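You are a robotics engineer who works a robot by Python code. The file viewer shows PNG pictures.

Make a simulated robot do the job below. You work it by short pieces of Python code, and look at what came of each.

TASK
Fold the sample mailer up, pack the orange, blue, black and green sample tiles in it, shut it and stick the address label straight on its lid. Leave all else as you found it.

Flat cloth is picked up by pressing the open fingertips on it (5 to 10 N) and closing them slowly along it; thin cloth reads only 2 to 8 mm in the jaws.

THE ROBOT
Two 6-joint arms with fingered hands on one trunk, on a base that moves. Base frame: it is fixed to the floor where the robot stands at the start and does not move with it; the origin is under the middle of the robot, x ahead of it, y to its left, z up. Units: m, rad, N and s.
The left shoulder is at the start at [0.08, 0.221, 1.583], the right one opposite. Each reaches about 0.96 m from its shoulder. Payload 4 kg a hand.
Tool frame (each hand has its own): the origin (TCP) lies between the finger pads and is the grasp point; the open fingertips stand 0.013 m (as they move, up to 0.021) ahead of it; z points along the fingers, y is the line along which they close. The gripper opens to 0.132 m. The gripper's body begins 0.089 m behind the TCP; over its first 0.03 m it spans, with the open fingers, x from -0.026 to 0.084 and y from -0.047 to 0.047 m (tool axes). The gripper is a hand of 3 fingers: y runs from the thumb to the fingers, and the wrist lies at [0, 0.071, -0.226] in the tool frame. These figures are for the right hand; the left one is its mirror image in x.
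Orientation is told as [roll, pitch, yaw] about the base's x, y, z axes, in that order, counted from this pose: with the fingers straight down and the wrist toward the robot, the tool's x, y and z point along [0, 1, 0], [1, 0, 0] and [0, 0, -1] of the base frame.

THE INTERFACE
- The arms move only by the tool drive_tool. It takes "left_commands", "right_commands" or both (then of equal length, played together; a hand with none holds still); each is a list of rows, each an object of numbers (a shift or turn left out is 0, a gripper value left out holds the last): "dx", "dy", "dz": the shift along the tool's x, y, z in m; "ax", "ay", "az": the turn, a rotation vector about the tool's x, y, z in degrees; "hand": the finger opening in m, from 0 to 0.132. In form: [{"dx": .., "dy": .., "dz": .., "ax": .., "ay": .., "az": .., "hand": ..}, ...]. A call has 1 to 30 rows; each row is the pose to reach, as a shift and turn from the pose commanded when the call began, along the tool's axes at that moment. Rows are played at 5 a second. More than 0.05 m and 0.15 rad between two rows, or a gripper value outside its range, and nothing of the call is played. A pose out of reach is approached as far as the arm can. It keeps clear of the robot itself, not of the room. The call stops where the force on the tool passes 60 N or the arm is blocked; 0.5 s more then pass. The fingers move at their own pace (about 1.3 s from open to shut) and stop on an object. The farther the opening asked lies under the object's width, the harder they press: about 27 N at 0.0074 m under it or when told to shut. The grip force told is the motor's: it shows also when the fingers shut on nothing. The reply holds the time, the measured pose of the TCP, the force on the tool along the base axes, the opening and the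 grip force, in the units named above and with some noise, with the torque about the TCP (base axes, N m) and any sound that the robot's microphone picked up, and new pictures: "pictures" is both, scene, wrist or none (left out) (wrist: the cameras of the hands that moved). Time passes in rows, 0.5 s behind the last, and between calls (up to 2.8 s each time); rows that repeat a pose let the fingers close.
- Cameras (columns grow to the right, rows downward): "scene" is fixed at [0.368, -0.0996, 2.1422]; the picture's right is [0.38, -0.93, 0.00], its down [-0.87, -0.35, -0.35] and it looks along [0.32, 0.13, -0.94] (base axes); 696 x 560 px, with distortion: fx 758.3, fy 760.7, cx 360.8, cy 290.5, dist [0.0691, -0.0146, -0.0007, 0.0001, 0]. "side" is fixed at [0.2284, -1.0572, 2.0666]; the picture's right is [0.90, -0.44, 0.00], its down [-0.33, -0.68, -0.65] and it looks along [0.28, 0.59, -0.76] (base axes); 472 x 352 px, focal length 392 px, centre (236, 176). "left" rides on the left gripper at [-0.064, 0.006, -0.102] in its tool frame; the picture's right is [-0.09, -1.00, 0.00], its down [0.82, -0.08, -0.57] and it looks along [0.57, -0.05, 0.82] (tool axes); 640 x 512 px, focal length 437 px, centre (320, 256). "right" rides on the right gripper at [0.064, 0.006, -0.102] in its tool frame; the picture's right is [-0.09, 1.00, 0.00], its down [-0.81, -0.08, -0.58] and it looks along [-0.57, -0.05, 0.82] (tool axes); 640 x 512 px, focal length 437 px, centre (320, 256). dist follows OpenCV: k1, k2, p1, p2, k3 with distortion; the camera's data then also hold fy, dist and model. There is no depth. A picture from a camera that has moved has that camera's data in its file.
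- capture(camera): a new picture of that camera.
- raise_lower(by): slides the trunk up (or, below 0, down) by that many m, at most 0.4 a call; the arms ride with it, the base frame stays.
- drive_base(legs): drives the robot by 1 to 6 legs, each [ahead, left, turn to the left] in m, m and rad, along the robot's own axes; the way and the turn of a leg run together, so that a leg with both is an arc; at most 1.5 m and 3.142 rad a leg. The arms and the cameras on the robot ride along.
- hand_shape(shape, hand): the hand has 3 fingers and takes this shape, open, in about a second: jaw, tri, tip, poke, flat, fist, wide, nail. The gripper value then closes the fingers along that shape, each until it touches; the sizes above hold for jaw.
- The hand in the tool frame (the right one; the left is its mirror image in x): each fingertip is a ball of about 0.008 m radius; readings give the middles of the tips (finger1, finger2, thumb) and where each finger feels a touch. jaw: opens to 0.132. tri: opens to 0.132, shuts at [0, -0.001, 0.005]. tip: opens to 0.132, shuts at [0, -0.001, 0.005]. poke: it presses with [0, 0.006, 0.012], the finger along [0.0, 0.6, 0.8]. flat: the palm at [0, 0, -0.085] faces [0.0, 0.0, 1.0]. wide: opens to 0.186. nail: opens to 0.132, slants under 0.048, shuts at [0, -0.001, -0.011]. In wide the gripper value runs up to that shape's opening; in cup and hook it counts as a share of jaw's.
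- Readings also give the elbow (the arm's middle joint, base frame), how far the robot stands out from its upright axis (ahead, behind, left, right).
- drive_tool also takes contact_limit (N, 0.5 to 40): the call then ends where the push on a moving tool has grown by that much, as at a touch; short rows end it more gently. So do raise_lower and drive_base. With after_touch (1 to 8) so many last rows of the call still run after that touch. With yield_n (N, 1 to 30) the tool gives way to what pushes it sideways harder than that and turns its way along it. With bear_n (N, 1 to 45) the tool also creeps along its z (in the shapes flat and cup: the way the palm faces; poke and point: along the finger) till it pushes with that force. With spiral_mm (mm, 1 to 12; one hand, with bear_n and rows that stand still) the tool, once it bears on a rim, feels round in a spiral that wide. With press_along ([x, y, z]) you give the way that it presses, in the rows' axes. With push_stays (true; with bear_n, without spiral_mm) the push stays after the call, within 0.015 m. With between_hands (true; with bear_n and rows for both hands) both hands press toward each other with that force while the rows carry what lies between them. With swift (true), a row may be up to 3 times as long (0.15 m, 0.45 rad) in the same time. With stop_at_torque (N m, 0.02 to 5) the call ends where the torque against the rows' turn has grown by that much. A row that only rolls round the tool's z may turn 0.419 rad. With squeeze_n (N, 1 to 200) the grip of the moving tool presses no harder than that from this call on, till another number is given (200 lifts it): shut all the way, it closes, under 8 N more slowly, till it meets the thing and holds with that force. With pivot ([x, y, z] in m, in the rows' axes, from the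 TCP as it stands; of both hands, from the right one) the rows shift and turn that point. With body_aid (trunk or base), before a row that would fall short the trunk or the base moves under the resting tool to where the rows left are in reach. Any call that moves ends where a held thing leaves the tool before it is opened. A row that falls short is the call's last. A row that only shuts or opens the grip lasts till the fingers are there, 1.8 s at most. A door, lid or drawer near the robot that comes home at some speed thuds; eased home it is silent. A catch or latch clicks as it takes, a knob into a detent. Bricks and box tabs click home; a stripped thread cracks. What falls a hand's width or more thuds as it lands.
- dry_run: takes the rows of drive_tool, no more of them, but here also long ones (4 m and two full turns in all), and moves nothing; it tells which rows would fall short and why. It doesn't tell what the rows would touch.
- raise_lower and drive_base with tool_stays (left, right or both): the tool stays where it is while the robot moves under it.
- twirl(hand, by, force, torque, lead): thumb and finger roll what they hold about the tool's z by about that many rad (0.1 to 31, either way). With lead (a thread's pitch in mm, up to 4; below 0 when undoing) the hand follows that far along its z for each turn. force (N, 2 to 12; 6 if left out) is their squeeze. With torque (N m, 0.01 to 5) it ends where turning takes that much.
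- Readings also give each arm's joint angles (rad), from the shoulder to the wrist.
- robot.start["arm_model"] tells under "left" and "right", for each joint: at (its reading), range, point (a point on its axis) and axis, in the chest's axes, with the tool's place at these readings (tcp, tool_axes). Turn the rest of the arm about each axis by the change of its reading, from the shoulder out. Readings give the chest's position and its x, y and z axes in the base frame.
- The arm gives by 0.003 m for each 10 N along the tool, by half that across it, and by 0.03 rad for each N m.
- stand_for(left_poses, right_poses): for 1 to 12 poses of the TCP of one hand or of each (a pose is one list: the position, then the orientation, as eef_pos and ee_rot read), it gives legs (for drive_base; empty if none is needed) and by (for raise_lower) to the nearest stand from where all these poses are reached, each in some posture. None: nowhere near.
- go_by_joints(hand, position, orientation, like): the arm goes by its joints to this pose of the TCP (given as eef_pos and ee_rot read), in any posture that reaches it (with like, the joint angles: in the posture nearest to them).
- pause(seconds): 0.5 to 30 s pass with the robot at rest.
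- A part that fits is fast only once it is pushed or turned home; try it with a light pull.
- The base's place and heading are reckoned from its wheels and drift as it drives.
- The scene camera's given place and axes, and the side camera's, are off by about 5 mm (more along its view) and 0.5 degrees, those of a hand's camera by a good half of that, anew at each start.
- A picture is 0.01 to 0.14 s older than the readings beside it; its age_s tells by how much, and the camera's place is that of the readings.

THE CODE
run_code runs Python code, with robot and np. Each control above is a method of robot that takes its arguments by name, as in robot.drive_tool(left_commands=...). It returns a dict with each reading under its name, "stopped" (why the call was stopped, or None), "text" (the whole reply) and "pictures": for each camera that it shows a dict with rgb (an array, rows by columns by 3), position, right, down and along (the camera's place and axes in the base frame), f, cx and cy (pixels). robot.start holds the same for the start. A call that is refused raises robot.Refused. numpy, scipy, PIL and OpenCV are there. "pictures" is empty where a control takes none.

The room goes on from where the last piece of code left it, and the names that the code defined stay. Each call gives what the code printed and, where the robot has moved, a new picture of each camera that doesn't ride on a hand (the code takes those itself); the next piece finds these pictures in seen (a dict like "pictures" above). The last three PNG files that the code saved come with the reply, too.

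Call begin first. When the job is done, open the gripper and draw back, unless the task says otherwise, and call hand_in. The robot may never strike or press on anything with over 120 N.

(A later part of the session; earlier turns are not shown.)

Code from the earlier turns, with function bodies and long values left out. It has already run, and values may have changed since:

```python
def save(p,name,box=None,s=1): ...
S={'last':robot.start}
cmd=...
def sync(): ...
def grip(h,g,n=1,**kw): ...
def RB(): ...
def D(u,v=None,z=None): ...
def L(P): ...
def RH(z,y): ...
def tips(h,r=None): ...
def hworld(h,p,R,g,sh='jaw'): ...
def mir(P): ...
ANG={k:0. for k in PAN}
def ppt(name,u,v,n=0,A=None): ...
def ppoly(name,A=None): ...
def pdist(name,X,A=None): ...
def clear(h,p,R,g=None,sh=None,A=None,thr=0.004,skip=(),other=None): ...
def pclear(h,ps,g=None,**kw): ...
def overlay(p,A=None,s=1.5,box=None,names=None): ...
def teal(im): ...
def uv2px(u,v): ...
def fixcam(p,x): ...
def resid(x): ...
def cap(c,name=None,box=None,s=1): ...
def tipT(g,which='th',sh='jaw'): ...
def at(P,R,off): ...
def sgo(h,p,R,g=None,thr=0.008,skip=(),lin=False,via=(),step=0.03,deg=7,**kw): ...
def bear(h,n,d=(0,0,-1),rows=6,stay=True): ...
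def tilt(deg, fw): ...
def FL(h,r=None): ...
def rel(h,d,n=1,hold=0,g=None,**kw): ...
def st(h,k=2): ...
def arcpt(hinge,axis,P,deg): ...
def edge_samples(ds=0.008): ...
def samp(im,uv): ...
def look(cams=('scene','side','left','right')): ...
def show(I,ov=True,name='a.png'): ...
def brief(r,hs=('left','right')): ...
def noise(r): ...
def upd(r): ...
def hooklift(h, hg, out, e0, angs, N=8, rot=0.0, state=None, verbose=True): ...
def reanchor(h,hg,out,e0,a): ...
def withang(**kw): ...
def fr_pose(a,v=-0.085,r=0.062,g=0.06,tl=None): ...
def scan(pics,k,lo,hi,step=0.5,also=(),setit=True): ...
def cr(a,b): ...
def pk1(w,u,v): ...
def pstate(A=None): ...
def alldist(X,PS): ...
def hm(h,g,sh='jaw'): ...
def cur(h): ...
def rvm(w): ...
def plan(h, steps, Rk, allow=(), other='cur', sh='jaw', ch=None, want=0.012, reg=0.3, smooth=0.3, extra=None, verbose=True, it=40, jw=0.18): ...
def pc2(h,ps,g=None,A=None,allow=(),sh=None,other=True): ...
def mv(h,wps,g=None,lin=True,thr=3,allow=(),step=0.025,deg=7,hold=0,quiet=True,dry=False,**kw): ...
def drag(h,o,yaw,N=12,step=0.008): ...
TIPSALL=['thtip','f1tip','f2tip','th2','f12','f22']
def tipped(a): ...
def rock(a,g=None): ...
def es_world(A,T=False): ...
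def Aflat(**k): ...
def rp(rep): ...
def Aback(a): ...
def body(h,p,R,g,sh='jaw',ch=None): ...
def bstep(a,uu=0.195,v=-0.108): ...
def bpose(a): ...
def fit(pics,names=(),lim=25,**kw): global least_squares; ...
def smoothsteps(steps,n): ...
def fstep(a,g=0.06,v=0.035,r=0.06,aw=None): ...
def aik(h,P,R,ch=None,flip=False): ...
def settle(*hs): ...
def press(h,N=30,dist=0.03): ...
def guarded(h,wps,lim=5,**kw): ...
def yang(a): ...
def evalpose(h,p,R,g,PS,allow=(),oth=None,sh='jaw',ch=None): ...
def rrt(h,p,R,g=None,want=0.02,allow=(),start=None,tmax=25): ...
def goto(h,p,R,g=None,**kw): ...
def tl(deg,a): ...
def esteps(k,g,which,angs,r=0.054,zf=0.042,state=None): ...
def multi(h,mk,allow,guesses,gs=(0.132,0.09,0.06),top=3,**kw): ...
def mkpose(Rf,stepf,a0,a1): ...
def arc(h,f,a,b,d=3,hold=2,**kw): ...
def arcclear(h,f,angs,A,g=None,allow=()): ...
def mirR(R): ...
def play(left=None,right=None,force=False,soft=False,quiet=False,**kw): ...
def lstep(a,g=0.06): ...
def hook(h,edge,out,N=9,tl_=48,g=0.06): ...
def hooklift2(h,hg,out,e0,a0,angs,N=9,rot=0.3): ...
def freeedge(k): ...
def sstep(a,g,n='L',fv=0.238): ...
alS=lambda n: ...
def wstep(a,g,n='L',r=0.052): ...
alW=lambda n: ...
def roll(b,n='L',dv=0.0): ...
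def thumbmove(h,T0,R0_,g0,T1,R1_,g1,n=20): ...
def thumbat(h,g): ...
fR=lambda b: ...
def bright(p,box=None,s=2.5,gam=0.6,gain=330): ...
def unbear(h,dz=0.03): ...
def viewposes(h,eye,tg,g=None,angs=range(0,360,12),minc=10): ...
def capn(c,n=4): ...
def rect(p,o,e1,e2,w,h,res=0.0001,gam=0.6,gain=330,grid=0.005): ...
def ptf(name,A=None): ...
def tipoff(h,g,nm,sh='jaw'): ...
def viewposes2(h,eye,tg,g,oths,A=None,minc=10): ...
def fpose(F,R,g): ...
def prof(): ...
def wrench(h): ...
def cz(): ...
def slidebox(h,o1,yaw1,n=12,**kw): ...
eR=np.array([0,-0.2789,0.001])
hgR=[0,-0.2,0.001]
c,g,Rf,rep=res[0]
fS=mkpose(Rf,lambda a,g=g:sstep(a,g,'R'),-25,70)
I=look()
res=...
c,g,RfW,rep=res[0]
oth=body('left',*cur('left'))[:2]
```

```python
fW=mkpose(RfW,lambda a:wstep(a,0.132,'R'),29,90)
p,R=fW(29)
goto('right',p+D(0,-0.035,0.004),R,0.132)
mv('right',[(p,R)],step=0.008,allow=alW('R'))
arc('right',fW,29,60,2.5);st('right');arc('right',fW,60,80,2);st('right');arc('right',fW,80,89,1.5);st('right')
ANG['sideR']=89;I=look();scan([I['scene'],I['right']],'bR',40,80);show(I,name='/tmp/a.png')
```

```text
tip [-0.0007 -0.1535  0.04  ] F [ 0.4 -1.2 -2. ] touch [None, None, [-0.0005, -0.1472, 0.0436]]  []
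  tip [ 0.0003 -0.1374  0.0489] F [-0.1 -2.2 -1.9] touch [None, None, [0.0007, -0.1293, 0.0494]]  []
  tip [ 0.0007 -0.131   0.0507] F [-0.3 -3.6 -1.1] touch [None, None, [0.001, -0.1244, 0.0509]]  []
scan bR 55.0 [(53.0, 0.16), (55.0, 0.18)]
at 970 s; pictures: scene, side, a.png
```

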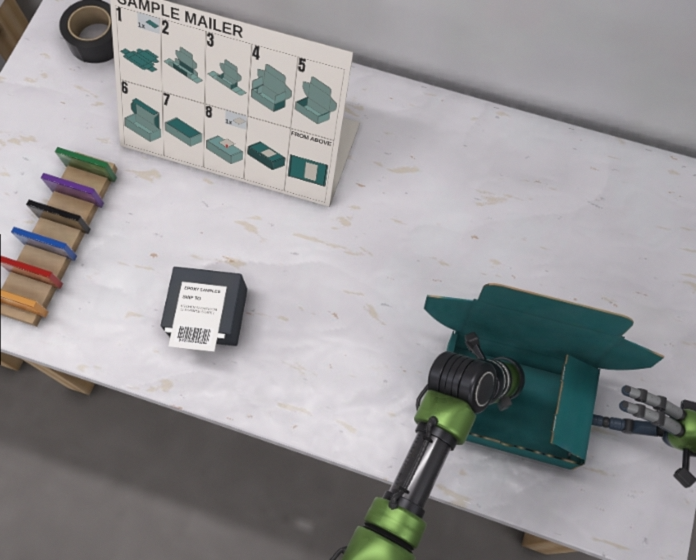

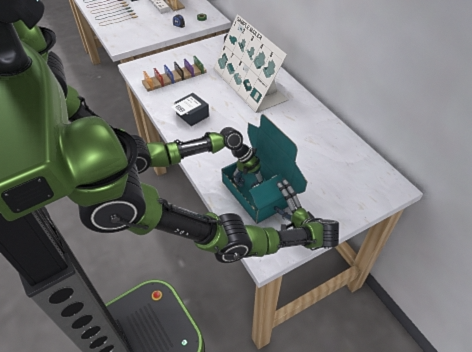

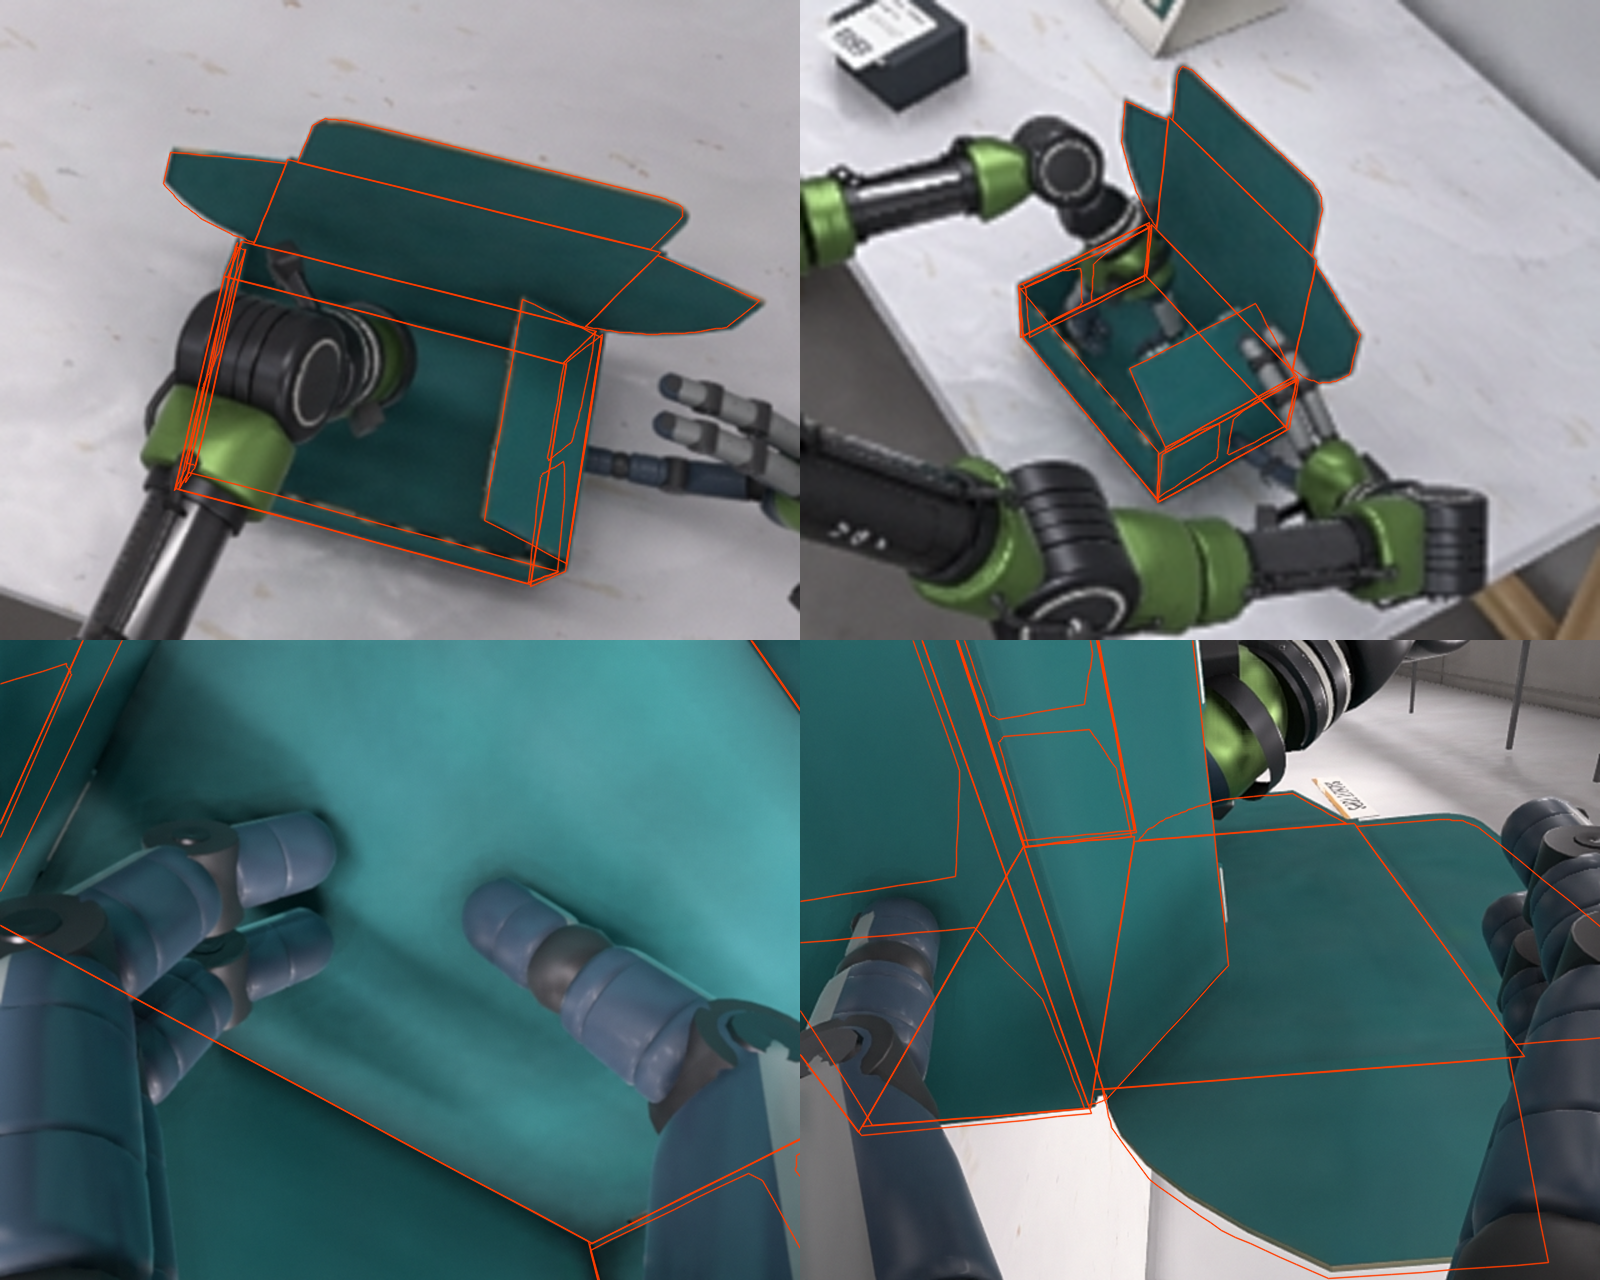

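```python
(p1,R1,g1),A=roll(42,'R',dv=0.001);T1=L(p1+R1@tipT(g1));print(T1,thumbat('right',0.132))
ps=thumbmove('right',thumbat('right',0.132),cmd['right'][1],0.132,T1,R1,g1,22)
play(right=ps+[ps[-1]]*3,quiet=True,squeeze_n=20);st('right');print(tips('right')[:2])
fR=lambda b:roll(b,'R',dv=0.001)[0]
for a,b in((42,70),(70,95),(95,125),(125,145),(145,160),(160,170)):
    r=arc('right',fR,a,b,3,hold=3);print(b,S['last']['right_finger_gap'],round(fR(b)[2],4),S['last']['right_grip_force'],end='');st('right')
    if np.abs(FL('right')).max()>12: break
ANG['bR']=b-3;ANG['sideR']=90;I=look();show(I,name='/tmp/a.png')
```

```text
[-0.     -0.1292  0.053 ] [-0.     -0.1291  0.0528]
  tip [ 0.0003 -0.1293  0.0512] F [ 0.1 -3.5  1.5] touch [None, None, [0.0002, -0.1222, 0.0504]]  []
[[-0.0111 -0.0883  0.1273]
 [ 0.0123 -0.0912  0.1274]]
70 0.0639 0.0638 0.7  tip [-0.0005 -0.1305  0.0511] F [ 0.8 -4.2  1.3] touch [[-0.0135, -0.0687, 0.1009], [0.0101, -0.0694, 0.1012], [-0.0003, -0.1244, 0.0507]]  []
95 0.0587 0.0574 0.1  tip [ 0.0004 -0.1312  0.0495] F [-0.2 -2.8  2.5] touch [[-0.0115, -0.0664, 0.0806], [0.0116, -0.0638, 0.0804], [0.0, -0.1233, 0.0494]]  []
125 0.0446 0.0452 1.7  tip [ 0.0017 -0.1308  0.0463] F [-0.4 -3.5  3.8] touch [[-0.011, -0.0758, 0.0553], [0.0132, -0.0765, 0.0543], [0.0013, -0.123, 0.0475]]  []
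145 0.0347 0.0332 2.8  tip [ 0.0011 -0.1304  0.0441] F [-0.1 -6.6  3.6] touch [[-0.0108, -0.0868, 0.0438], [0.0138, -0.0871, 0.0441], [0.0014, -0.1241, 0.0438]]  []
160 0.025 0.0225 11.9  tip [-0.0003 -0.1303  0.0427] F [ 0.3 -7.8  3. ] touch [[-0.0113, -0.1018, 0.0414], [0.012, -0.1028, 0.0404], [0.0002, -0.1232, 0.0436]]  []
170 0.0204 0.0151 19.7  tip [-0.0002 -0.1285  0.0431] F [ 0.6 -7.4  3.7] touch [[-0.0105, -0.1067, 0.0401], [0.0122, -0.1069, 0.0383], [0.0008, -0.1215, 0.0427]]  []
at 991 s; pictures: scene, side, a.png
```

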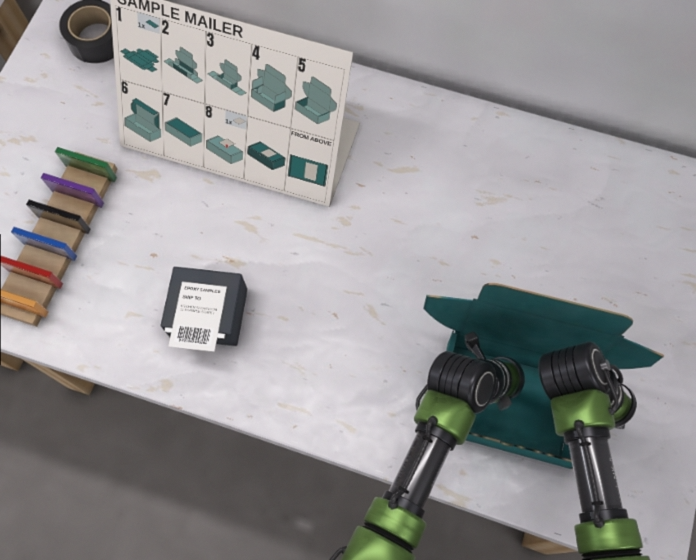

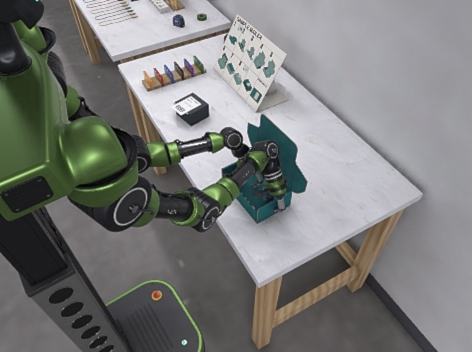

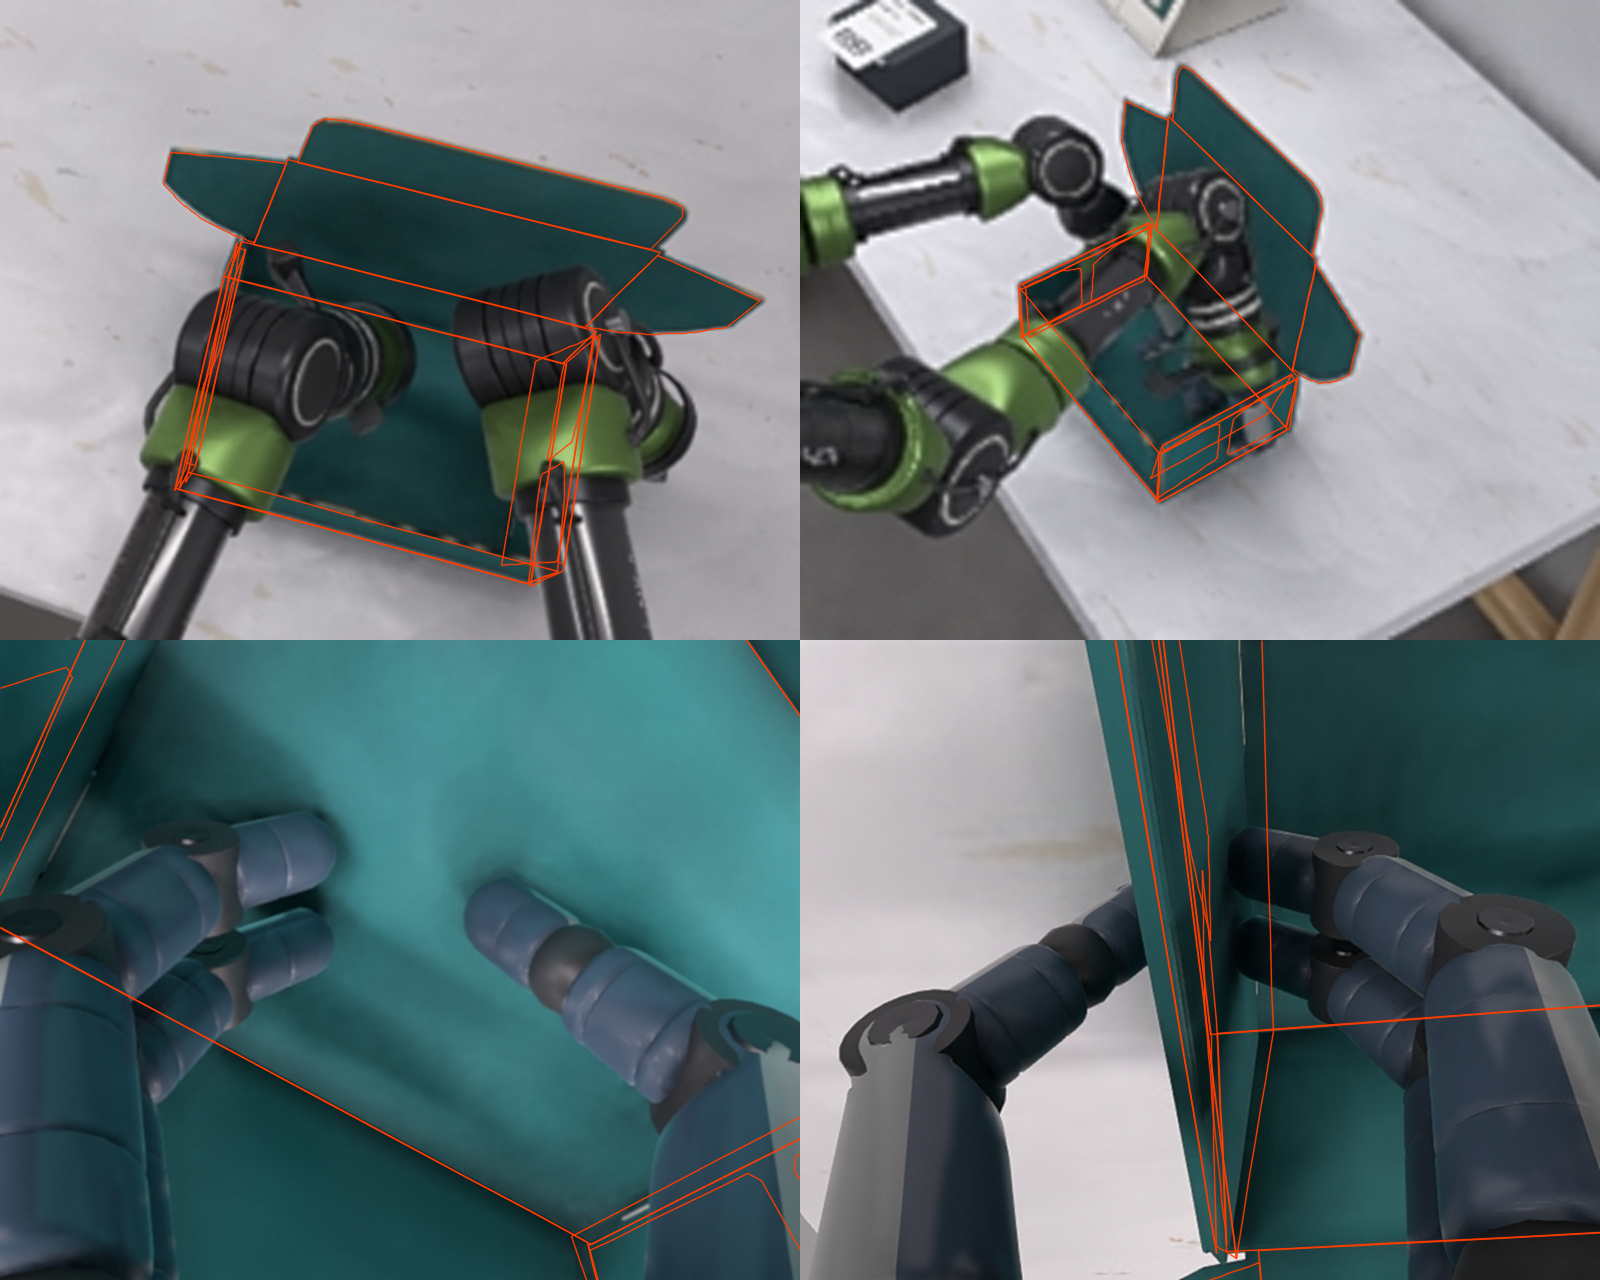

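```python
R=RH([0,0,-1],[0,1,0]);Tth=thumbat('right',0.0151)
ps=thumbmove('right',Tth,cmd['right'][1],0.02,np.array([0,-0.130,0.045]),R,0.06,5)+thumbmove('right',np.array([0,-0.130,0.045]),R,0.06,np.array([0,-0.150,0.05]),R,0.11,6)
play(right=ps+[ps[-1]]*2,quiet=True,squeeze_n=200);st('right');settle('right')
rel('right',[0,0,0.07],3,1);settle('right');ANG.update(bR=130,sideR=86)
I=look();fit([I['scene'],I['side'],I['right']],['sideR']);scan([I['right'],I['scene']],'bR',110,150);show(I,name='/tmp/a.png')
```

```text
tip [ 0.0003 -0.1509  0.0498] F [-0.1 -0.8  0. ] touch [None, None, [-0.0009, -0.1388, 0.079]]  []
fit n [169, 147, 42] med 0.46 o [ 0.7102 -0.2344] yaw 7.58 {'sideR': (64.5, np.int64(31))}
scan bR 114.0 [(113.5, 0.11), (134.0, 0.0)]
at 996 s; pictures: scene, side, a.png
```

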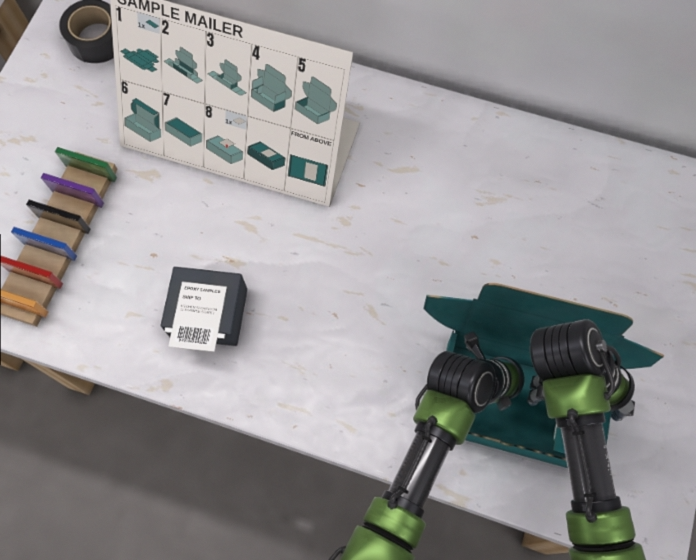

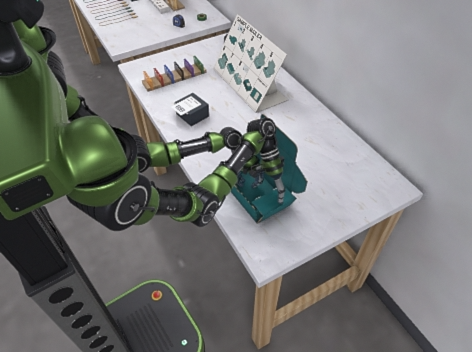

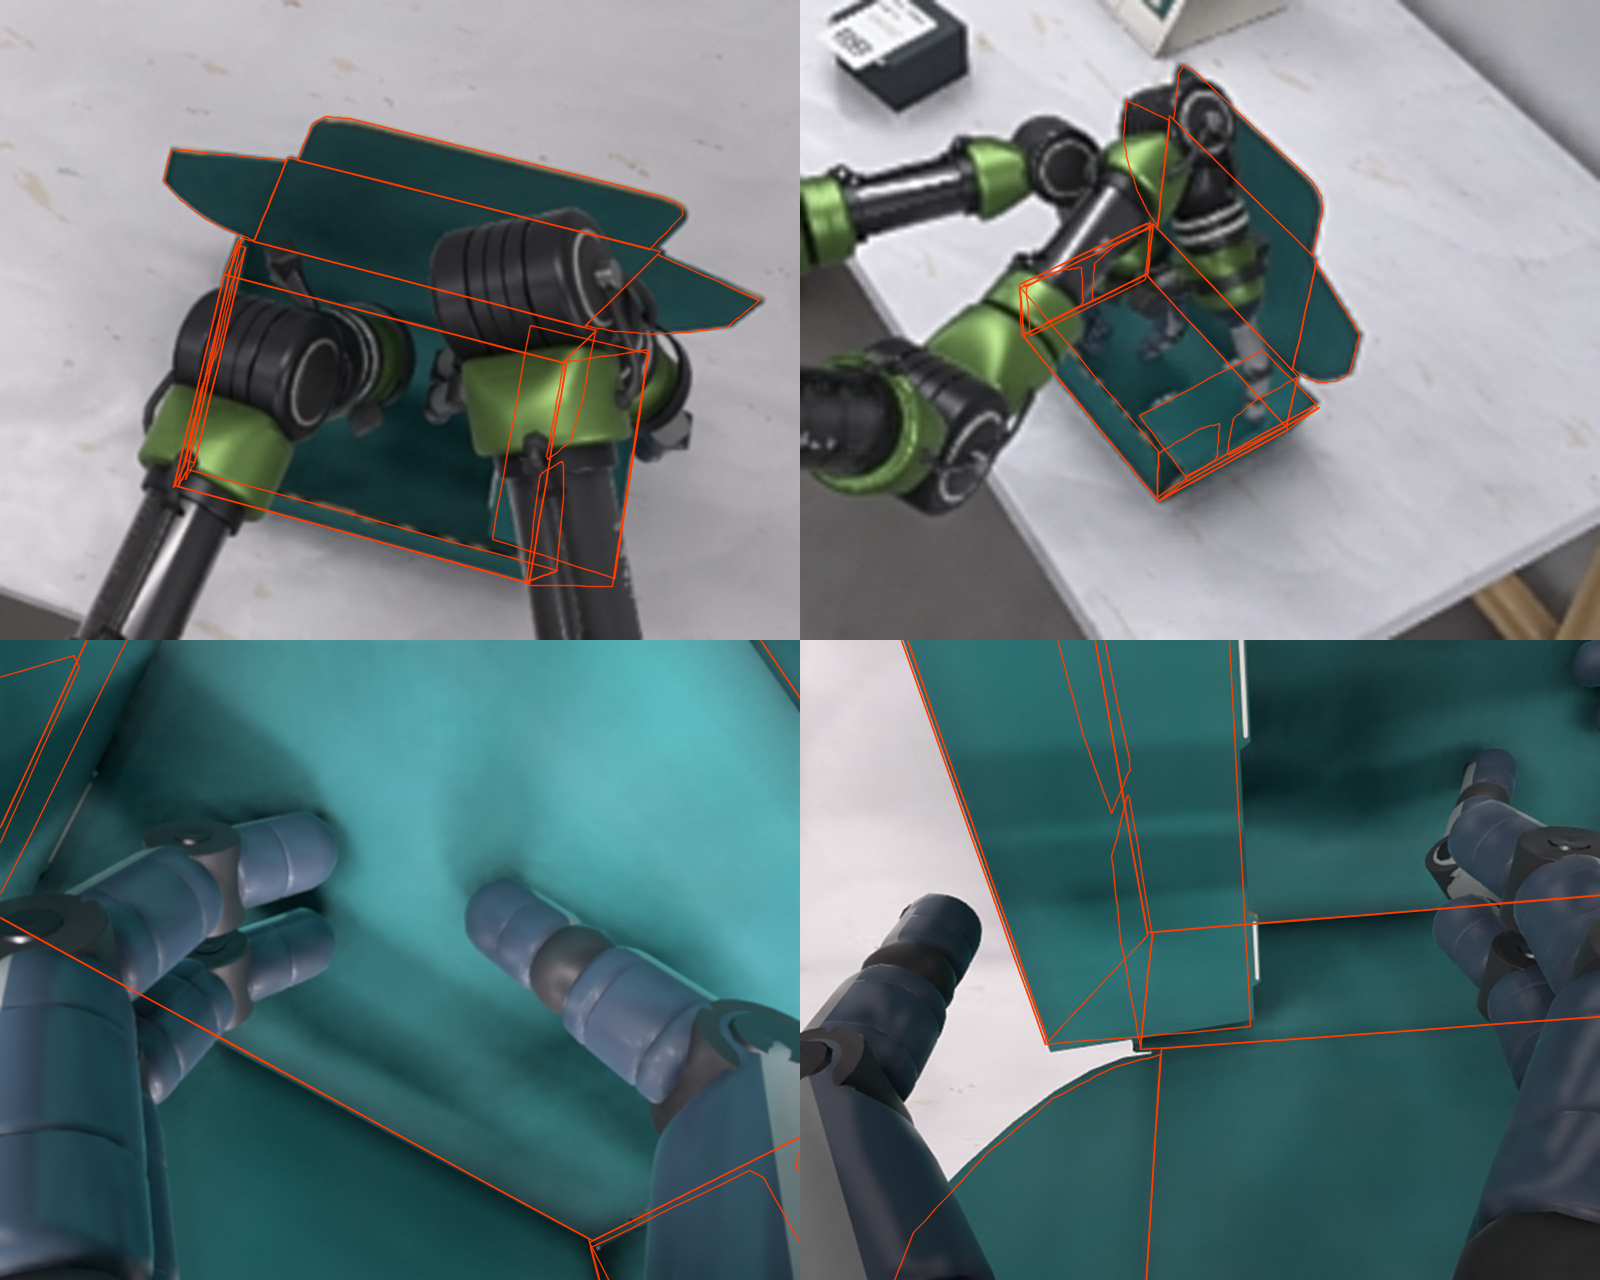

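```python
res=multi('right',lambda g:[wstep(a,g,'R',r=0.05) for a in np.linspace(56,90,6)],alW('R'),[[tl(55,90),tl(35,90)]],gs=(0.09,),extra=lambda R,s,t:[4*(R[:,2]@D(1,0,0)),4*(R[:,1]@D(1,0,0))])
c,g,RfW,rep=res[0];rp(rep)
fW=mkpose(RfW,lambda a:wstep(a,0.09,'R',r=0.05),56,90)
p,R=fW(56)
goto('right',p+D(0,-0.02,0.002),R,0.09)
mv('right',[(p,R)],step=0.008,allow=alW('R'))
arc('right',fW,56,80,2.5);st('right');arc('right',fW,80,90,1.5);st('right')
ANG['sideR']=89;I=look();scan([I['scene'],I['right']],'bR',95,135);show(I,name='/tmp/a.png')
```

```text
cost 0.01 g 0.090 worst (11.4, 'sideR', 'th2', 2) joint (0.36, 5) [(array([ 0.  ,  0.88, -0.47]), array([-0.  ,  0.47,  0.88])), (array([-0.  ,  0.81, -0.58]), array([0.  , 0.58, 0.81]))]
[(18.6, 'sideR', 'th2', 0.41, 5), (12.7, 'sideR', 'th2', 0.4, 5), (11.4, 'sideR', 'th2', 0.39, 5), (11.8, 'sideR', 'th2', 0.38, 5), (12.1, 'sideR', 'th2', 0.37, 5), (12.3, 'sideR', 'th2', 0.36, 5)]
  tip [-0.0001 -0.1375  0.0471] F [ 0.2 -0.8 -0.6] touch [None, None, [0.0002, -0.1295, 0.049]]  []
  tip [-0.0006 -0.131   0.0503] F [-0.1 -2.6 -0.6] touch [None, None, [-0.0009, -0.1247, 0.0492]]  []
scan bR 115.0 [(120.5, 0.02), (115.0, 0.11)]
at 1007 s; pictures: scene, side, a.png
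```

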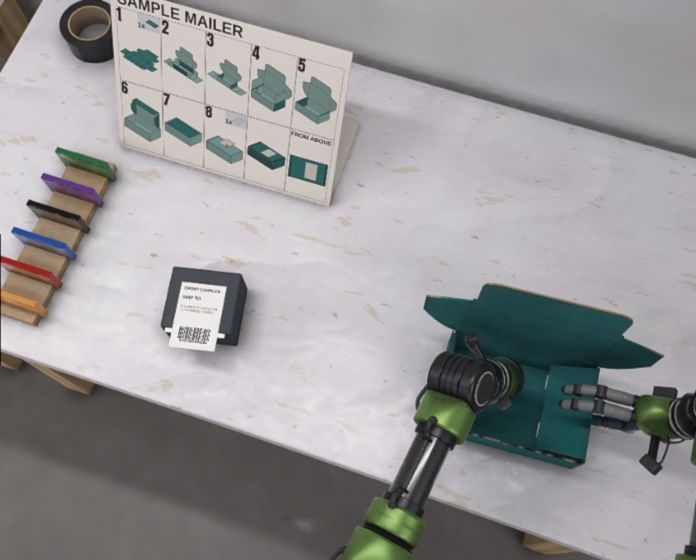

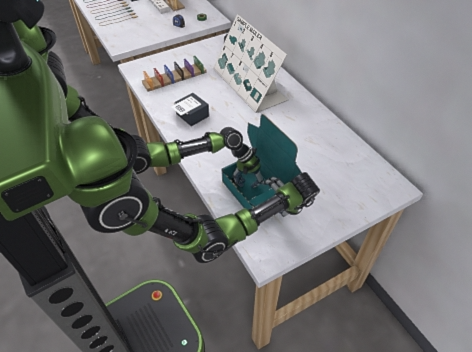

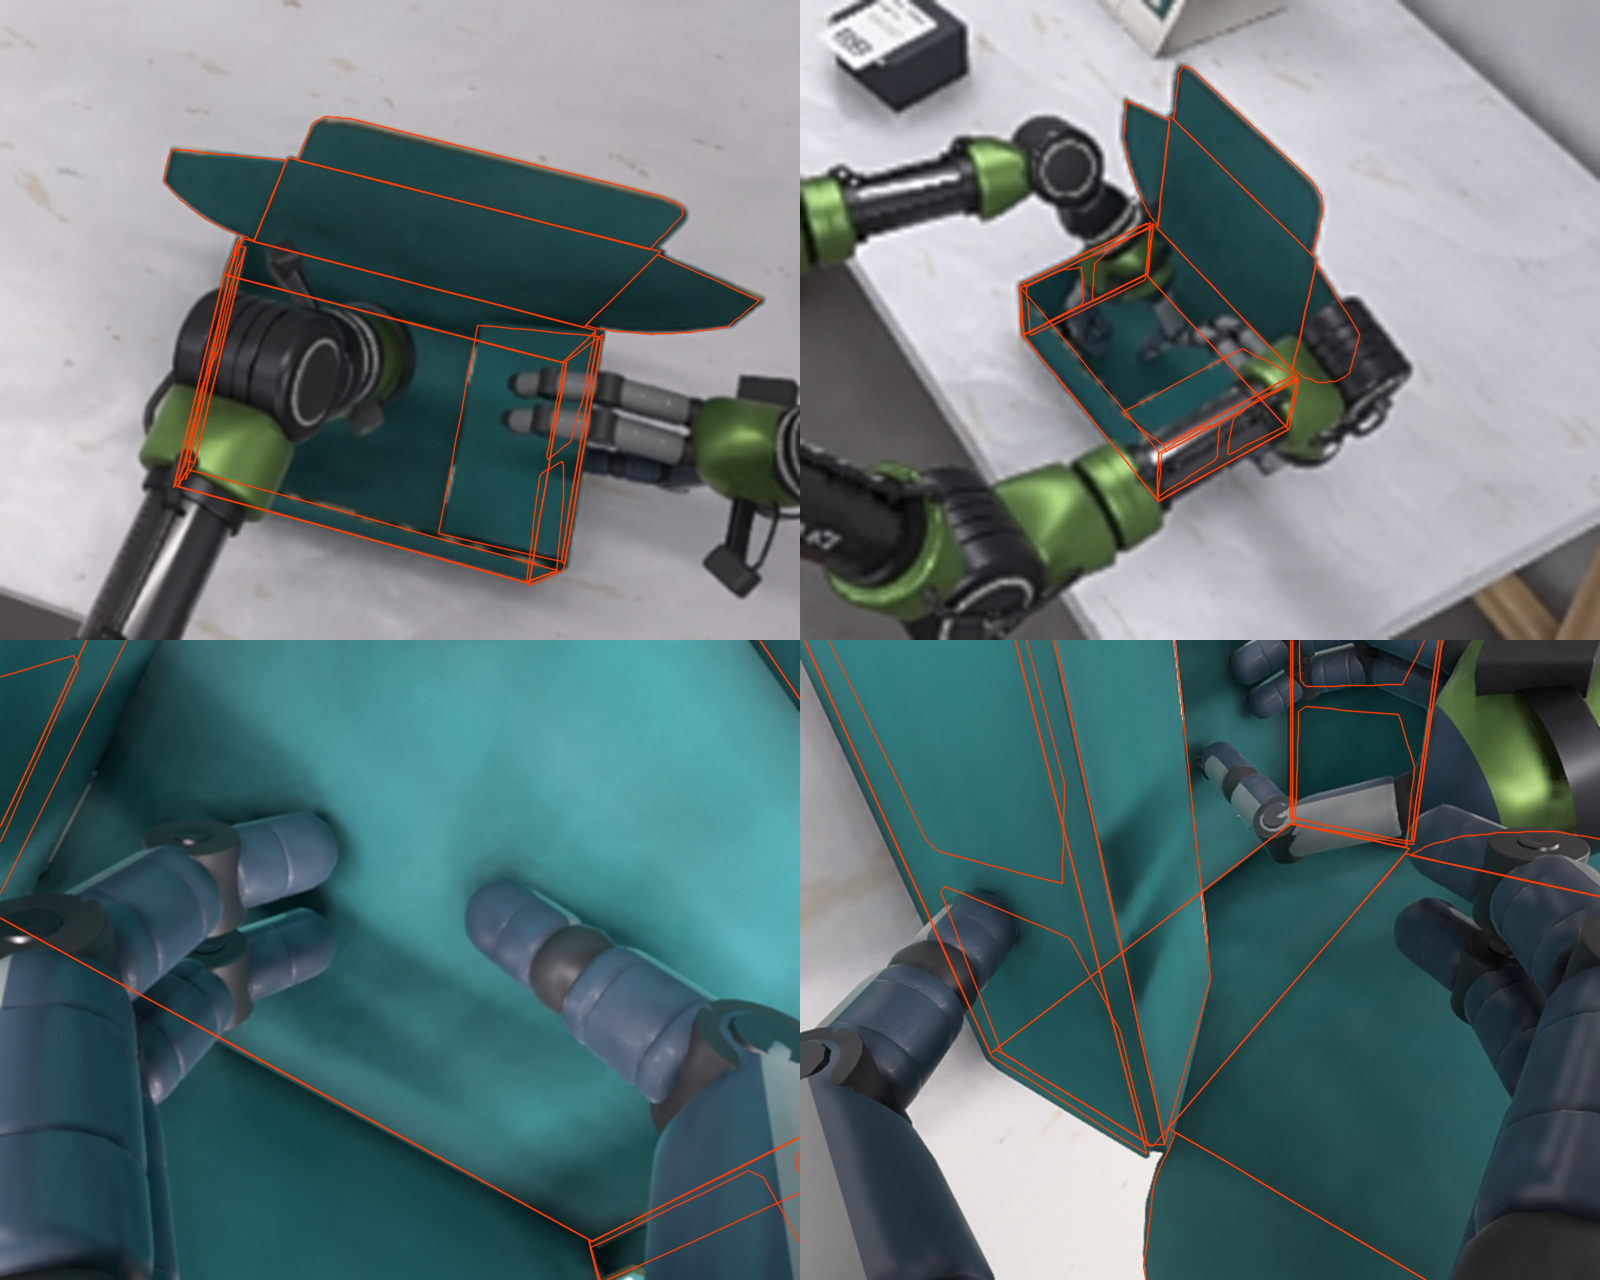

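```python
(p1,R1,g1),A=roll(100,'R',dv=0.001);T1=L(p1+R1@tipT(g1))
ps=thumbmove('right',thumbat('right',0.09),cmd['right'][1],0.09,T1,R1,g1,10)
play(right=ps+[ps[-1]]*2,quiet=True,squeeze_n=200);st('right')
for a,b in((100,135),(135,160)):
    r=arc('right',fR,a,b,3,hold=2);print(b,S['last']['right_finger_gap'],round(fR(b)[2],4),S['last']['right_grip_force'],end='');st('right')
R=RH([0,0,-1],[0,1,0]);T0=thumbat('right',fR(160)[2])
ps=thumbmove('right',T0,cmd['right'][1],fR(160)[2],np.array([0,-0.1298,0.020]),R,0.026,10)
play(right=ps+[ps[-1]]*2,quiet=True);st('right');print(tips('right'),S['last']['right_finger_gap'])
ps=thumbmove('right',np.array([0,-0.1298,0.020]),R,0.026,np.array([0,-0.1293,0.019]),R,0.008,5)
play(right=ps+[ps[-1]]*2,quiet=True);st('right');r=grip('right',0.0,3);st('right')
ANG.update(bR=178,sideR=90);I=look();show(I,name='/tmp/a.png')
```

```text
tip [-0.0002 -0.1308  0.0519] F [ 0.1 -3.8  1.4] touch [None, None, [0.0007, -0.1239, 0.0529]]  []
135 0.0375 0.04 0.6  tip [ 0.0005 -0.1314  0.0447] F [ 0.1 -4.1  0.9] touch [None, [0.0134, -0.0839, 0.0479], [0.0009, -0.1249, 0.0447]]  []
160 0.0225 0.0225 2.0  tip [-0.0003 -0.1309  0.0425] F [-0.3 -5.2  2.9] touch [[-0.0108, -0.1028, 0.0404], [0.012, -0.102, 0.0403], [0.0003, -0.1242, 0.0429]]  []
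  tip [-0.0009 -0.1328  0.0204] F [ 0.2 -0.5  1.3] touch [None, [0.0121, -0.0996, 0.0172], [-0.0003, -0.1243, 0.0198]]  []
[[-0.012  -0.0927  0.0202]
 [ 0.0122 -0.0931  0.0198]
 [-0.0009 -0.1328  0.0204]] 0.0261
  tip [-0.0005 -0.1304  0.0194] F [ 1.2 -1.9 -0.5] touch [[-0.0126, -0.116, 0.016], [0.0115, -0.1146, 0.0166], [-0.0007, -0.1245, 0.0196]]  []
  right L [-0.0012 -0.1188  0.0206] F [ 1.  -1.6 -0.2] gap 0.0118 g 26.9 q [-0.31  0.54  0.93 -0.65 -1.7  -1.24]
  tip [-0.0018 -0.131   0.0187] F [ 1.  -1.6 -0.2] touch [[-0.012, -0.1163, 0.0169], [0.0105, -0.115, 0.0169], [-0.0017, -0.125, 0.0186]]  []
at 1023 s; pictures: scene, side, a.png
```

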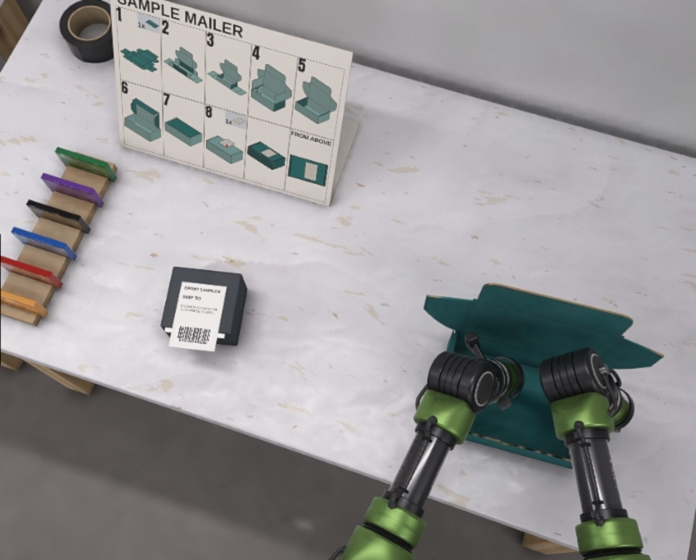

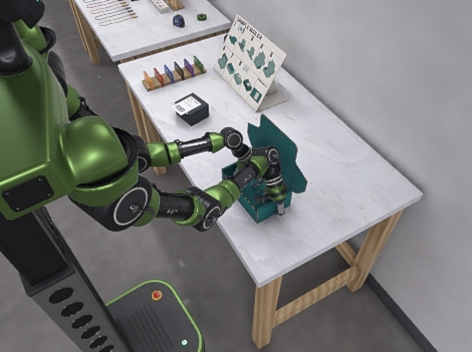

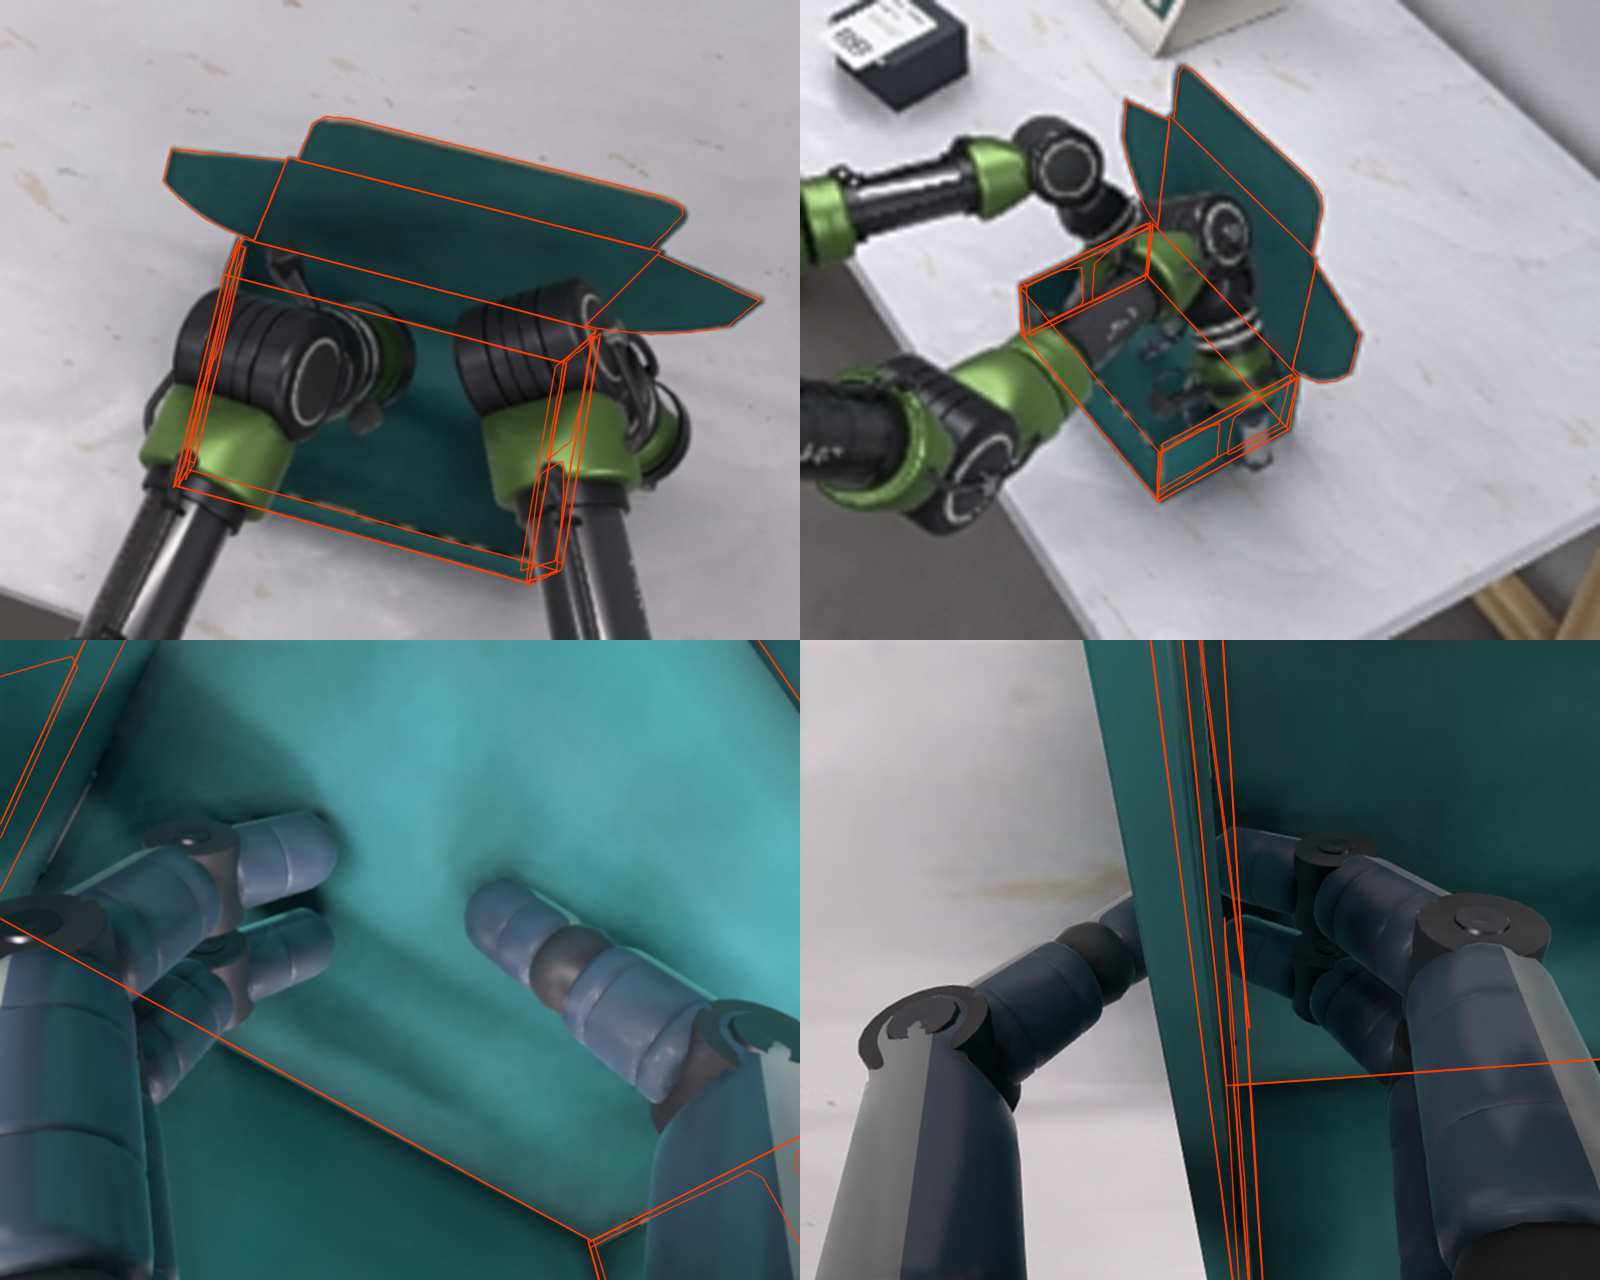

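```python
settle('right');R=RH([0,0,-1],[0,1,0]);Tth=tips('right')[2].copy()
ps=thumbmove('right',Tth,cmd['right'][1],0.012,np.array([0,-0.1305,0.028]),R,0.03,5)+thumbmove('right',np.array([0,-0.1305,0.028]),R,0.03,np.array([0,-0.1305,0.045]),R,0.07,6)
play(right=ps+[ps[-1]]*2,quiet=True);st('right')
p=cap('right','/tmp/b.png',None,1.3)
ps=thumbmove('right',np.array([0,-0.1305,0.045]),R,0.07,np.array([0,-0.142,0.05]),R,0.11,6)
play(right=ps+[ps[-1]]*2,quiet=True);st('right');settle('right')
ANG.update(bR=130,sideR=86)
I=look();fit([I['scene'],I['side'],I['right']],['sideR']);scan([I['right'],I['left']],'bR',110,150);show(I,name='/tmp/a.png')
```

```text
tip [ 0.0009 -0.1311  0.0458] F [-0.4 -1.3 -0.5] touch [None, None, [0.001, -0.1229, 0.0459]]  []
  tip [ 0.0004 -0.1421  0.052 ] F [ 0.4 -1.9  0.2] touch [None, [0.0162, -0.0039, 0.0711], [0.0001, -0.1308, 0.0802]]  []
fit n [165, 176, 53] med 0.48 o [ 0.7105 -0.2349] yaw 7.78 {'sideR': (82.4, np.int64(47))}
scan bR 134.0 [(134.0, 0.17), (149.5, 0.05)]
at 1029 s; pictures: scene, side, b.png, a.png
```

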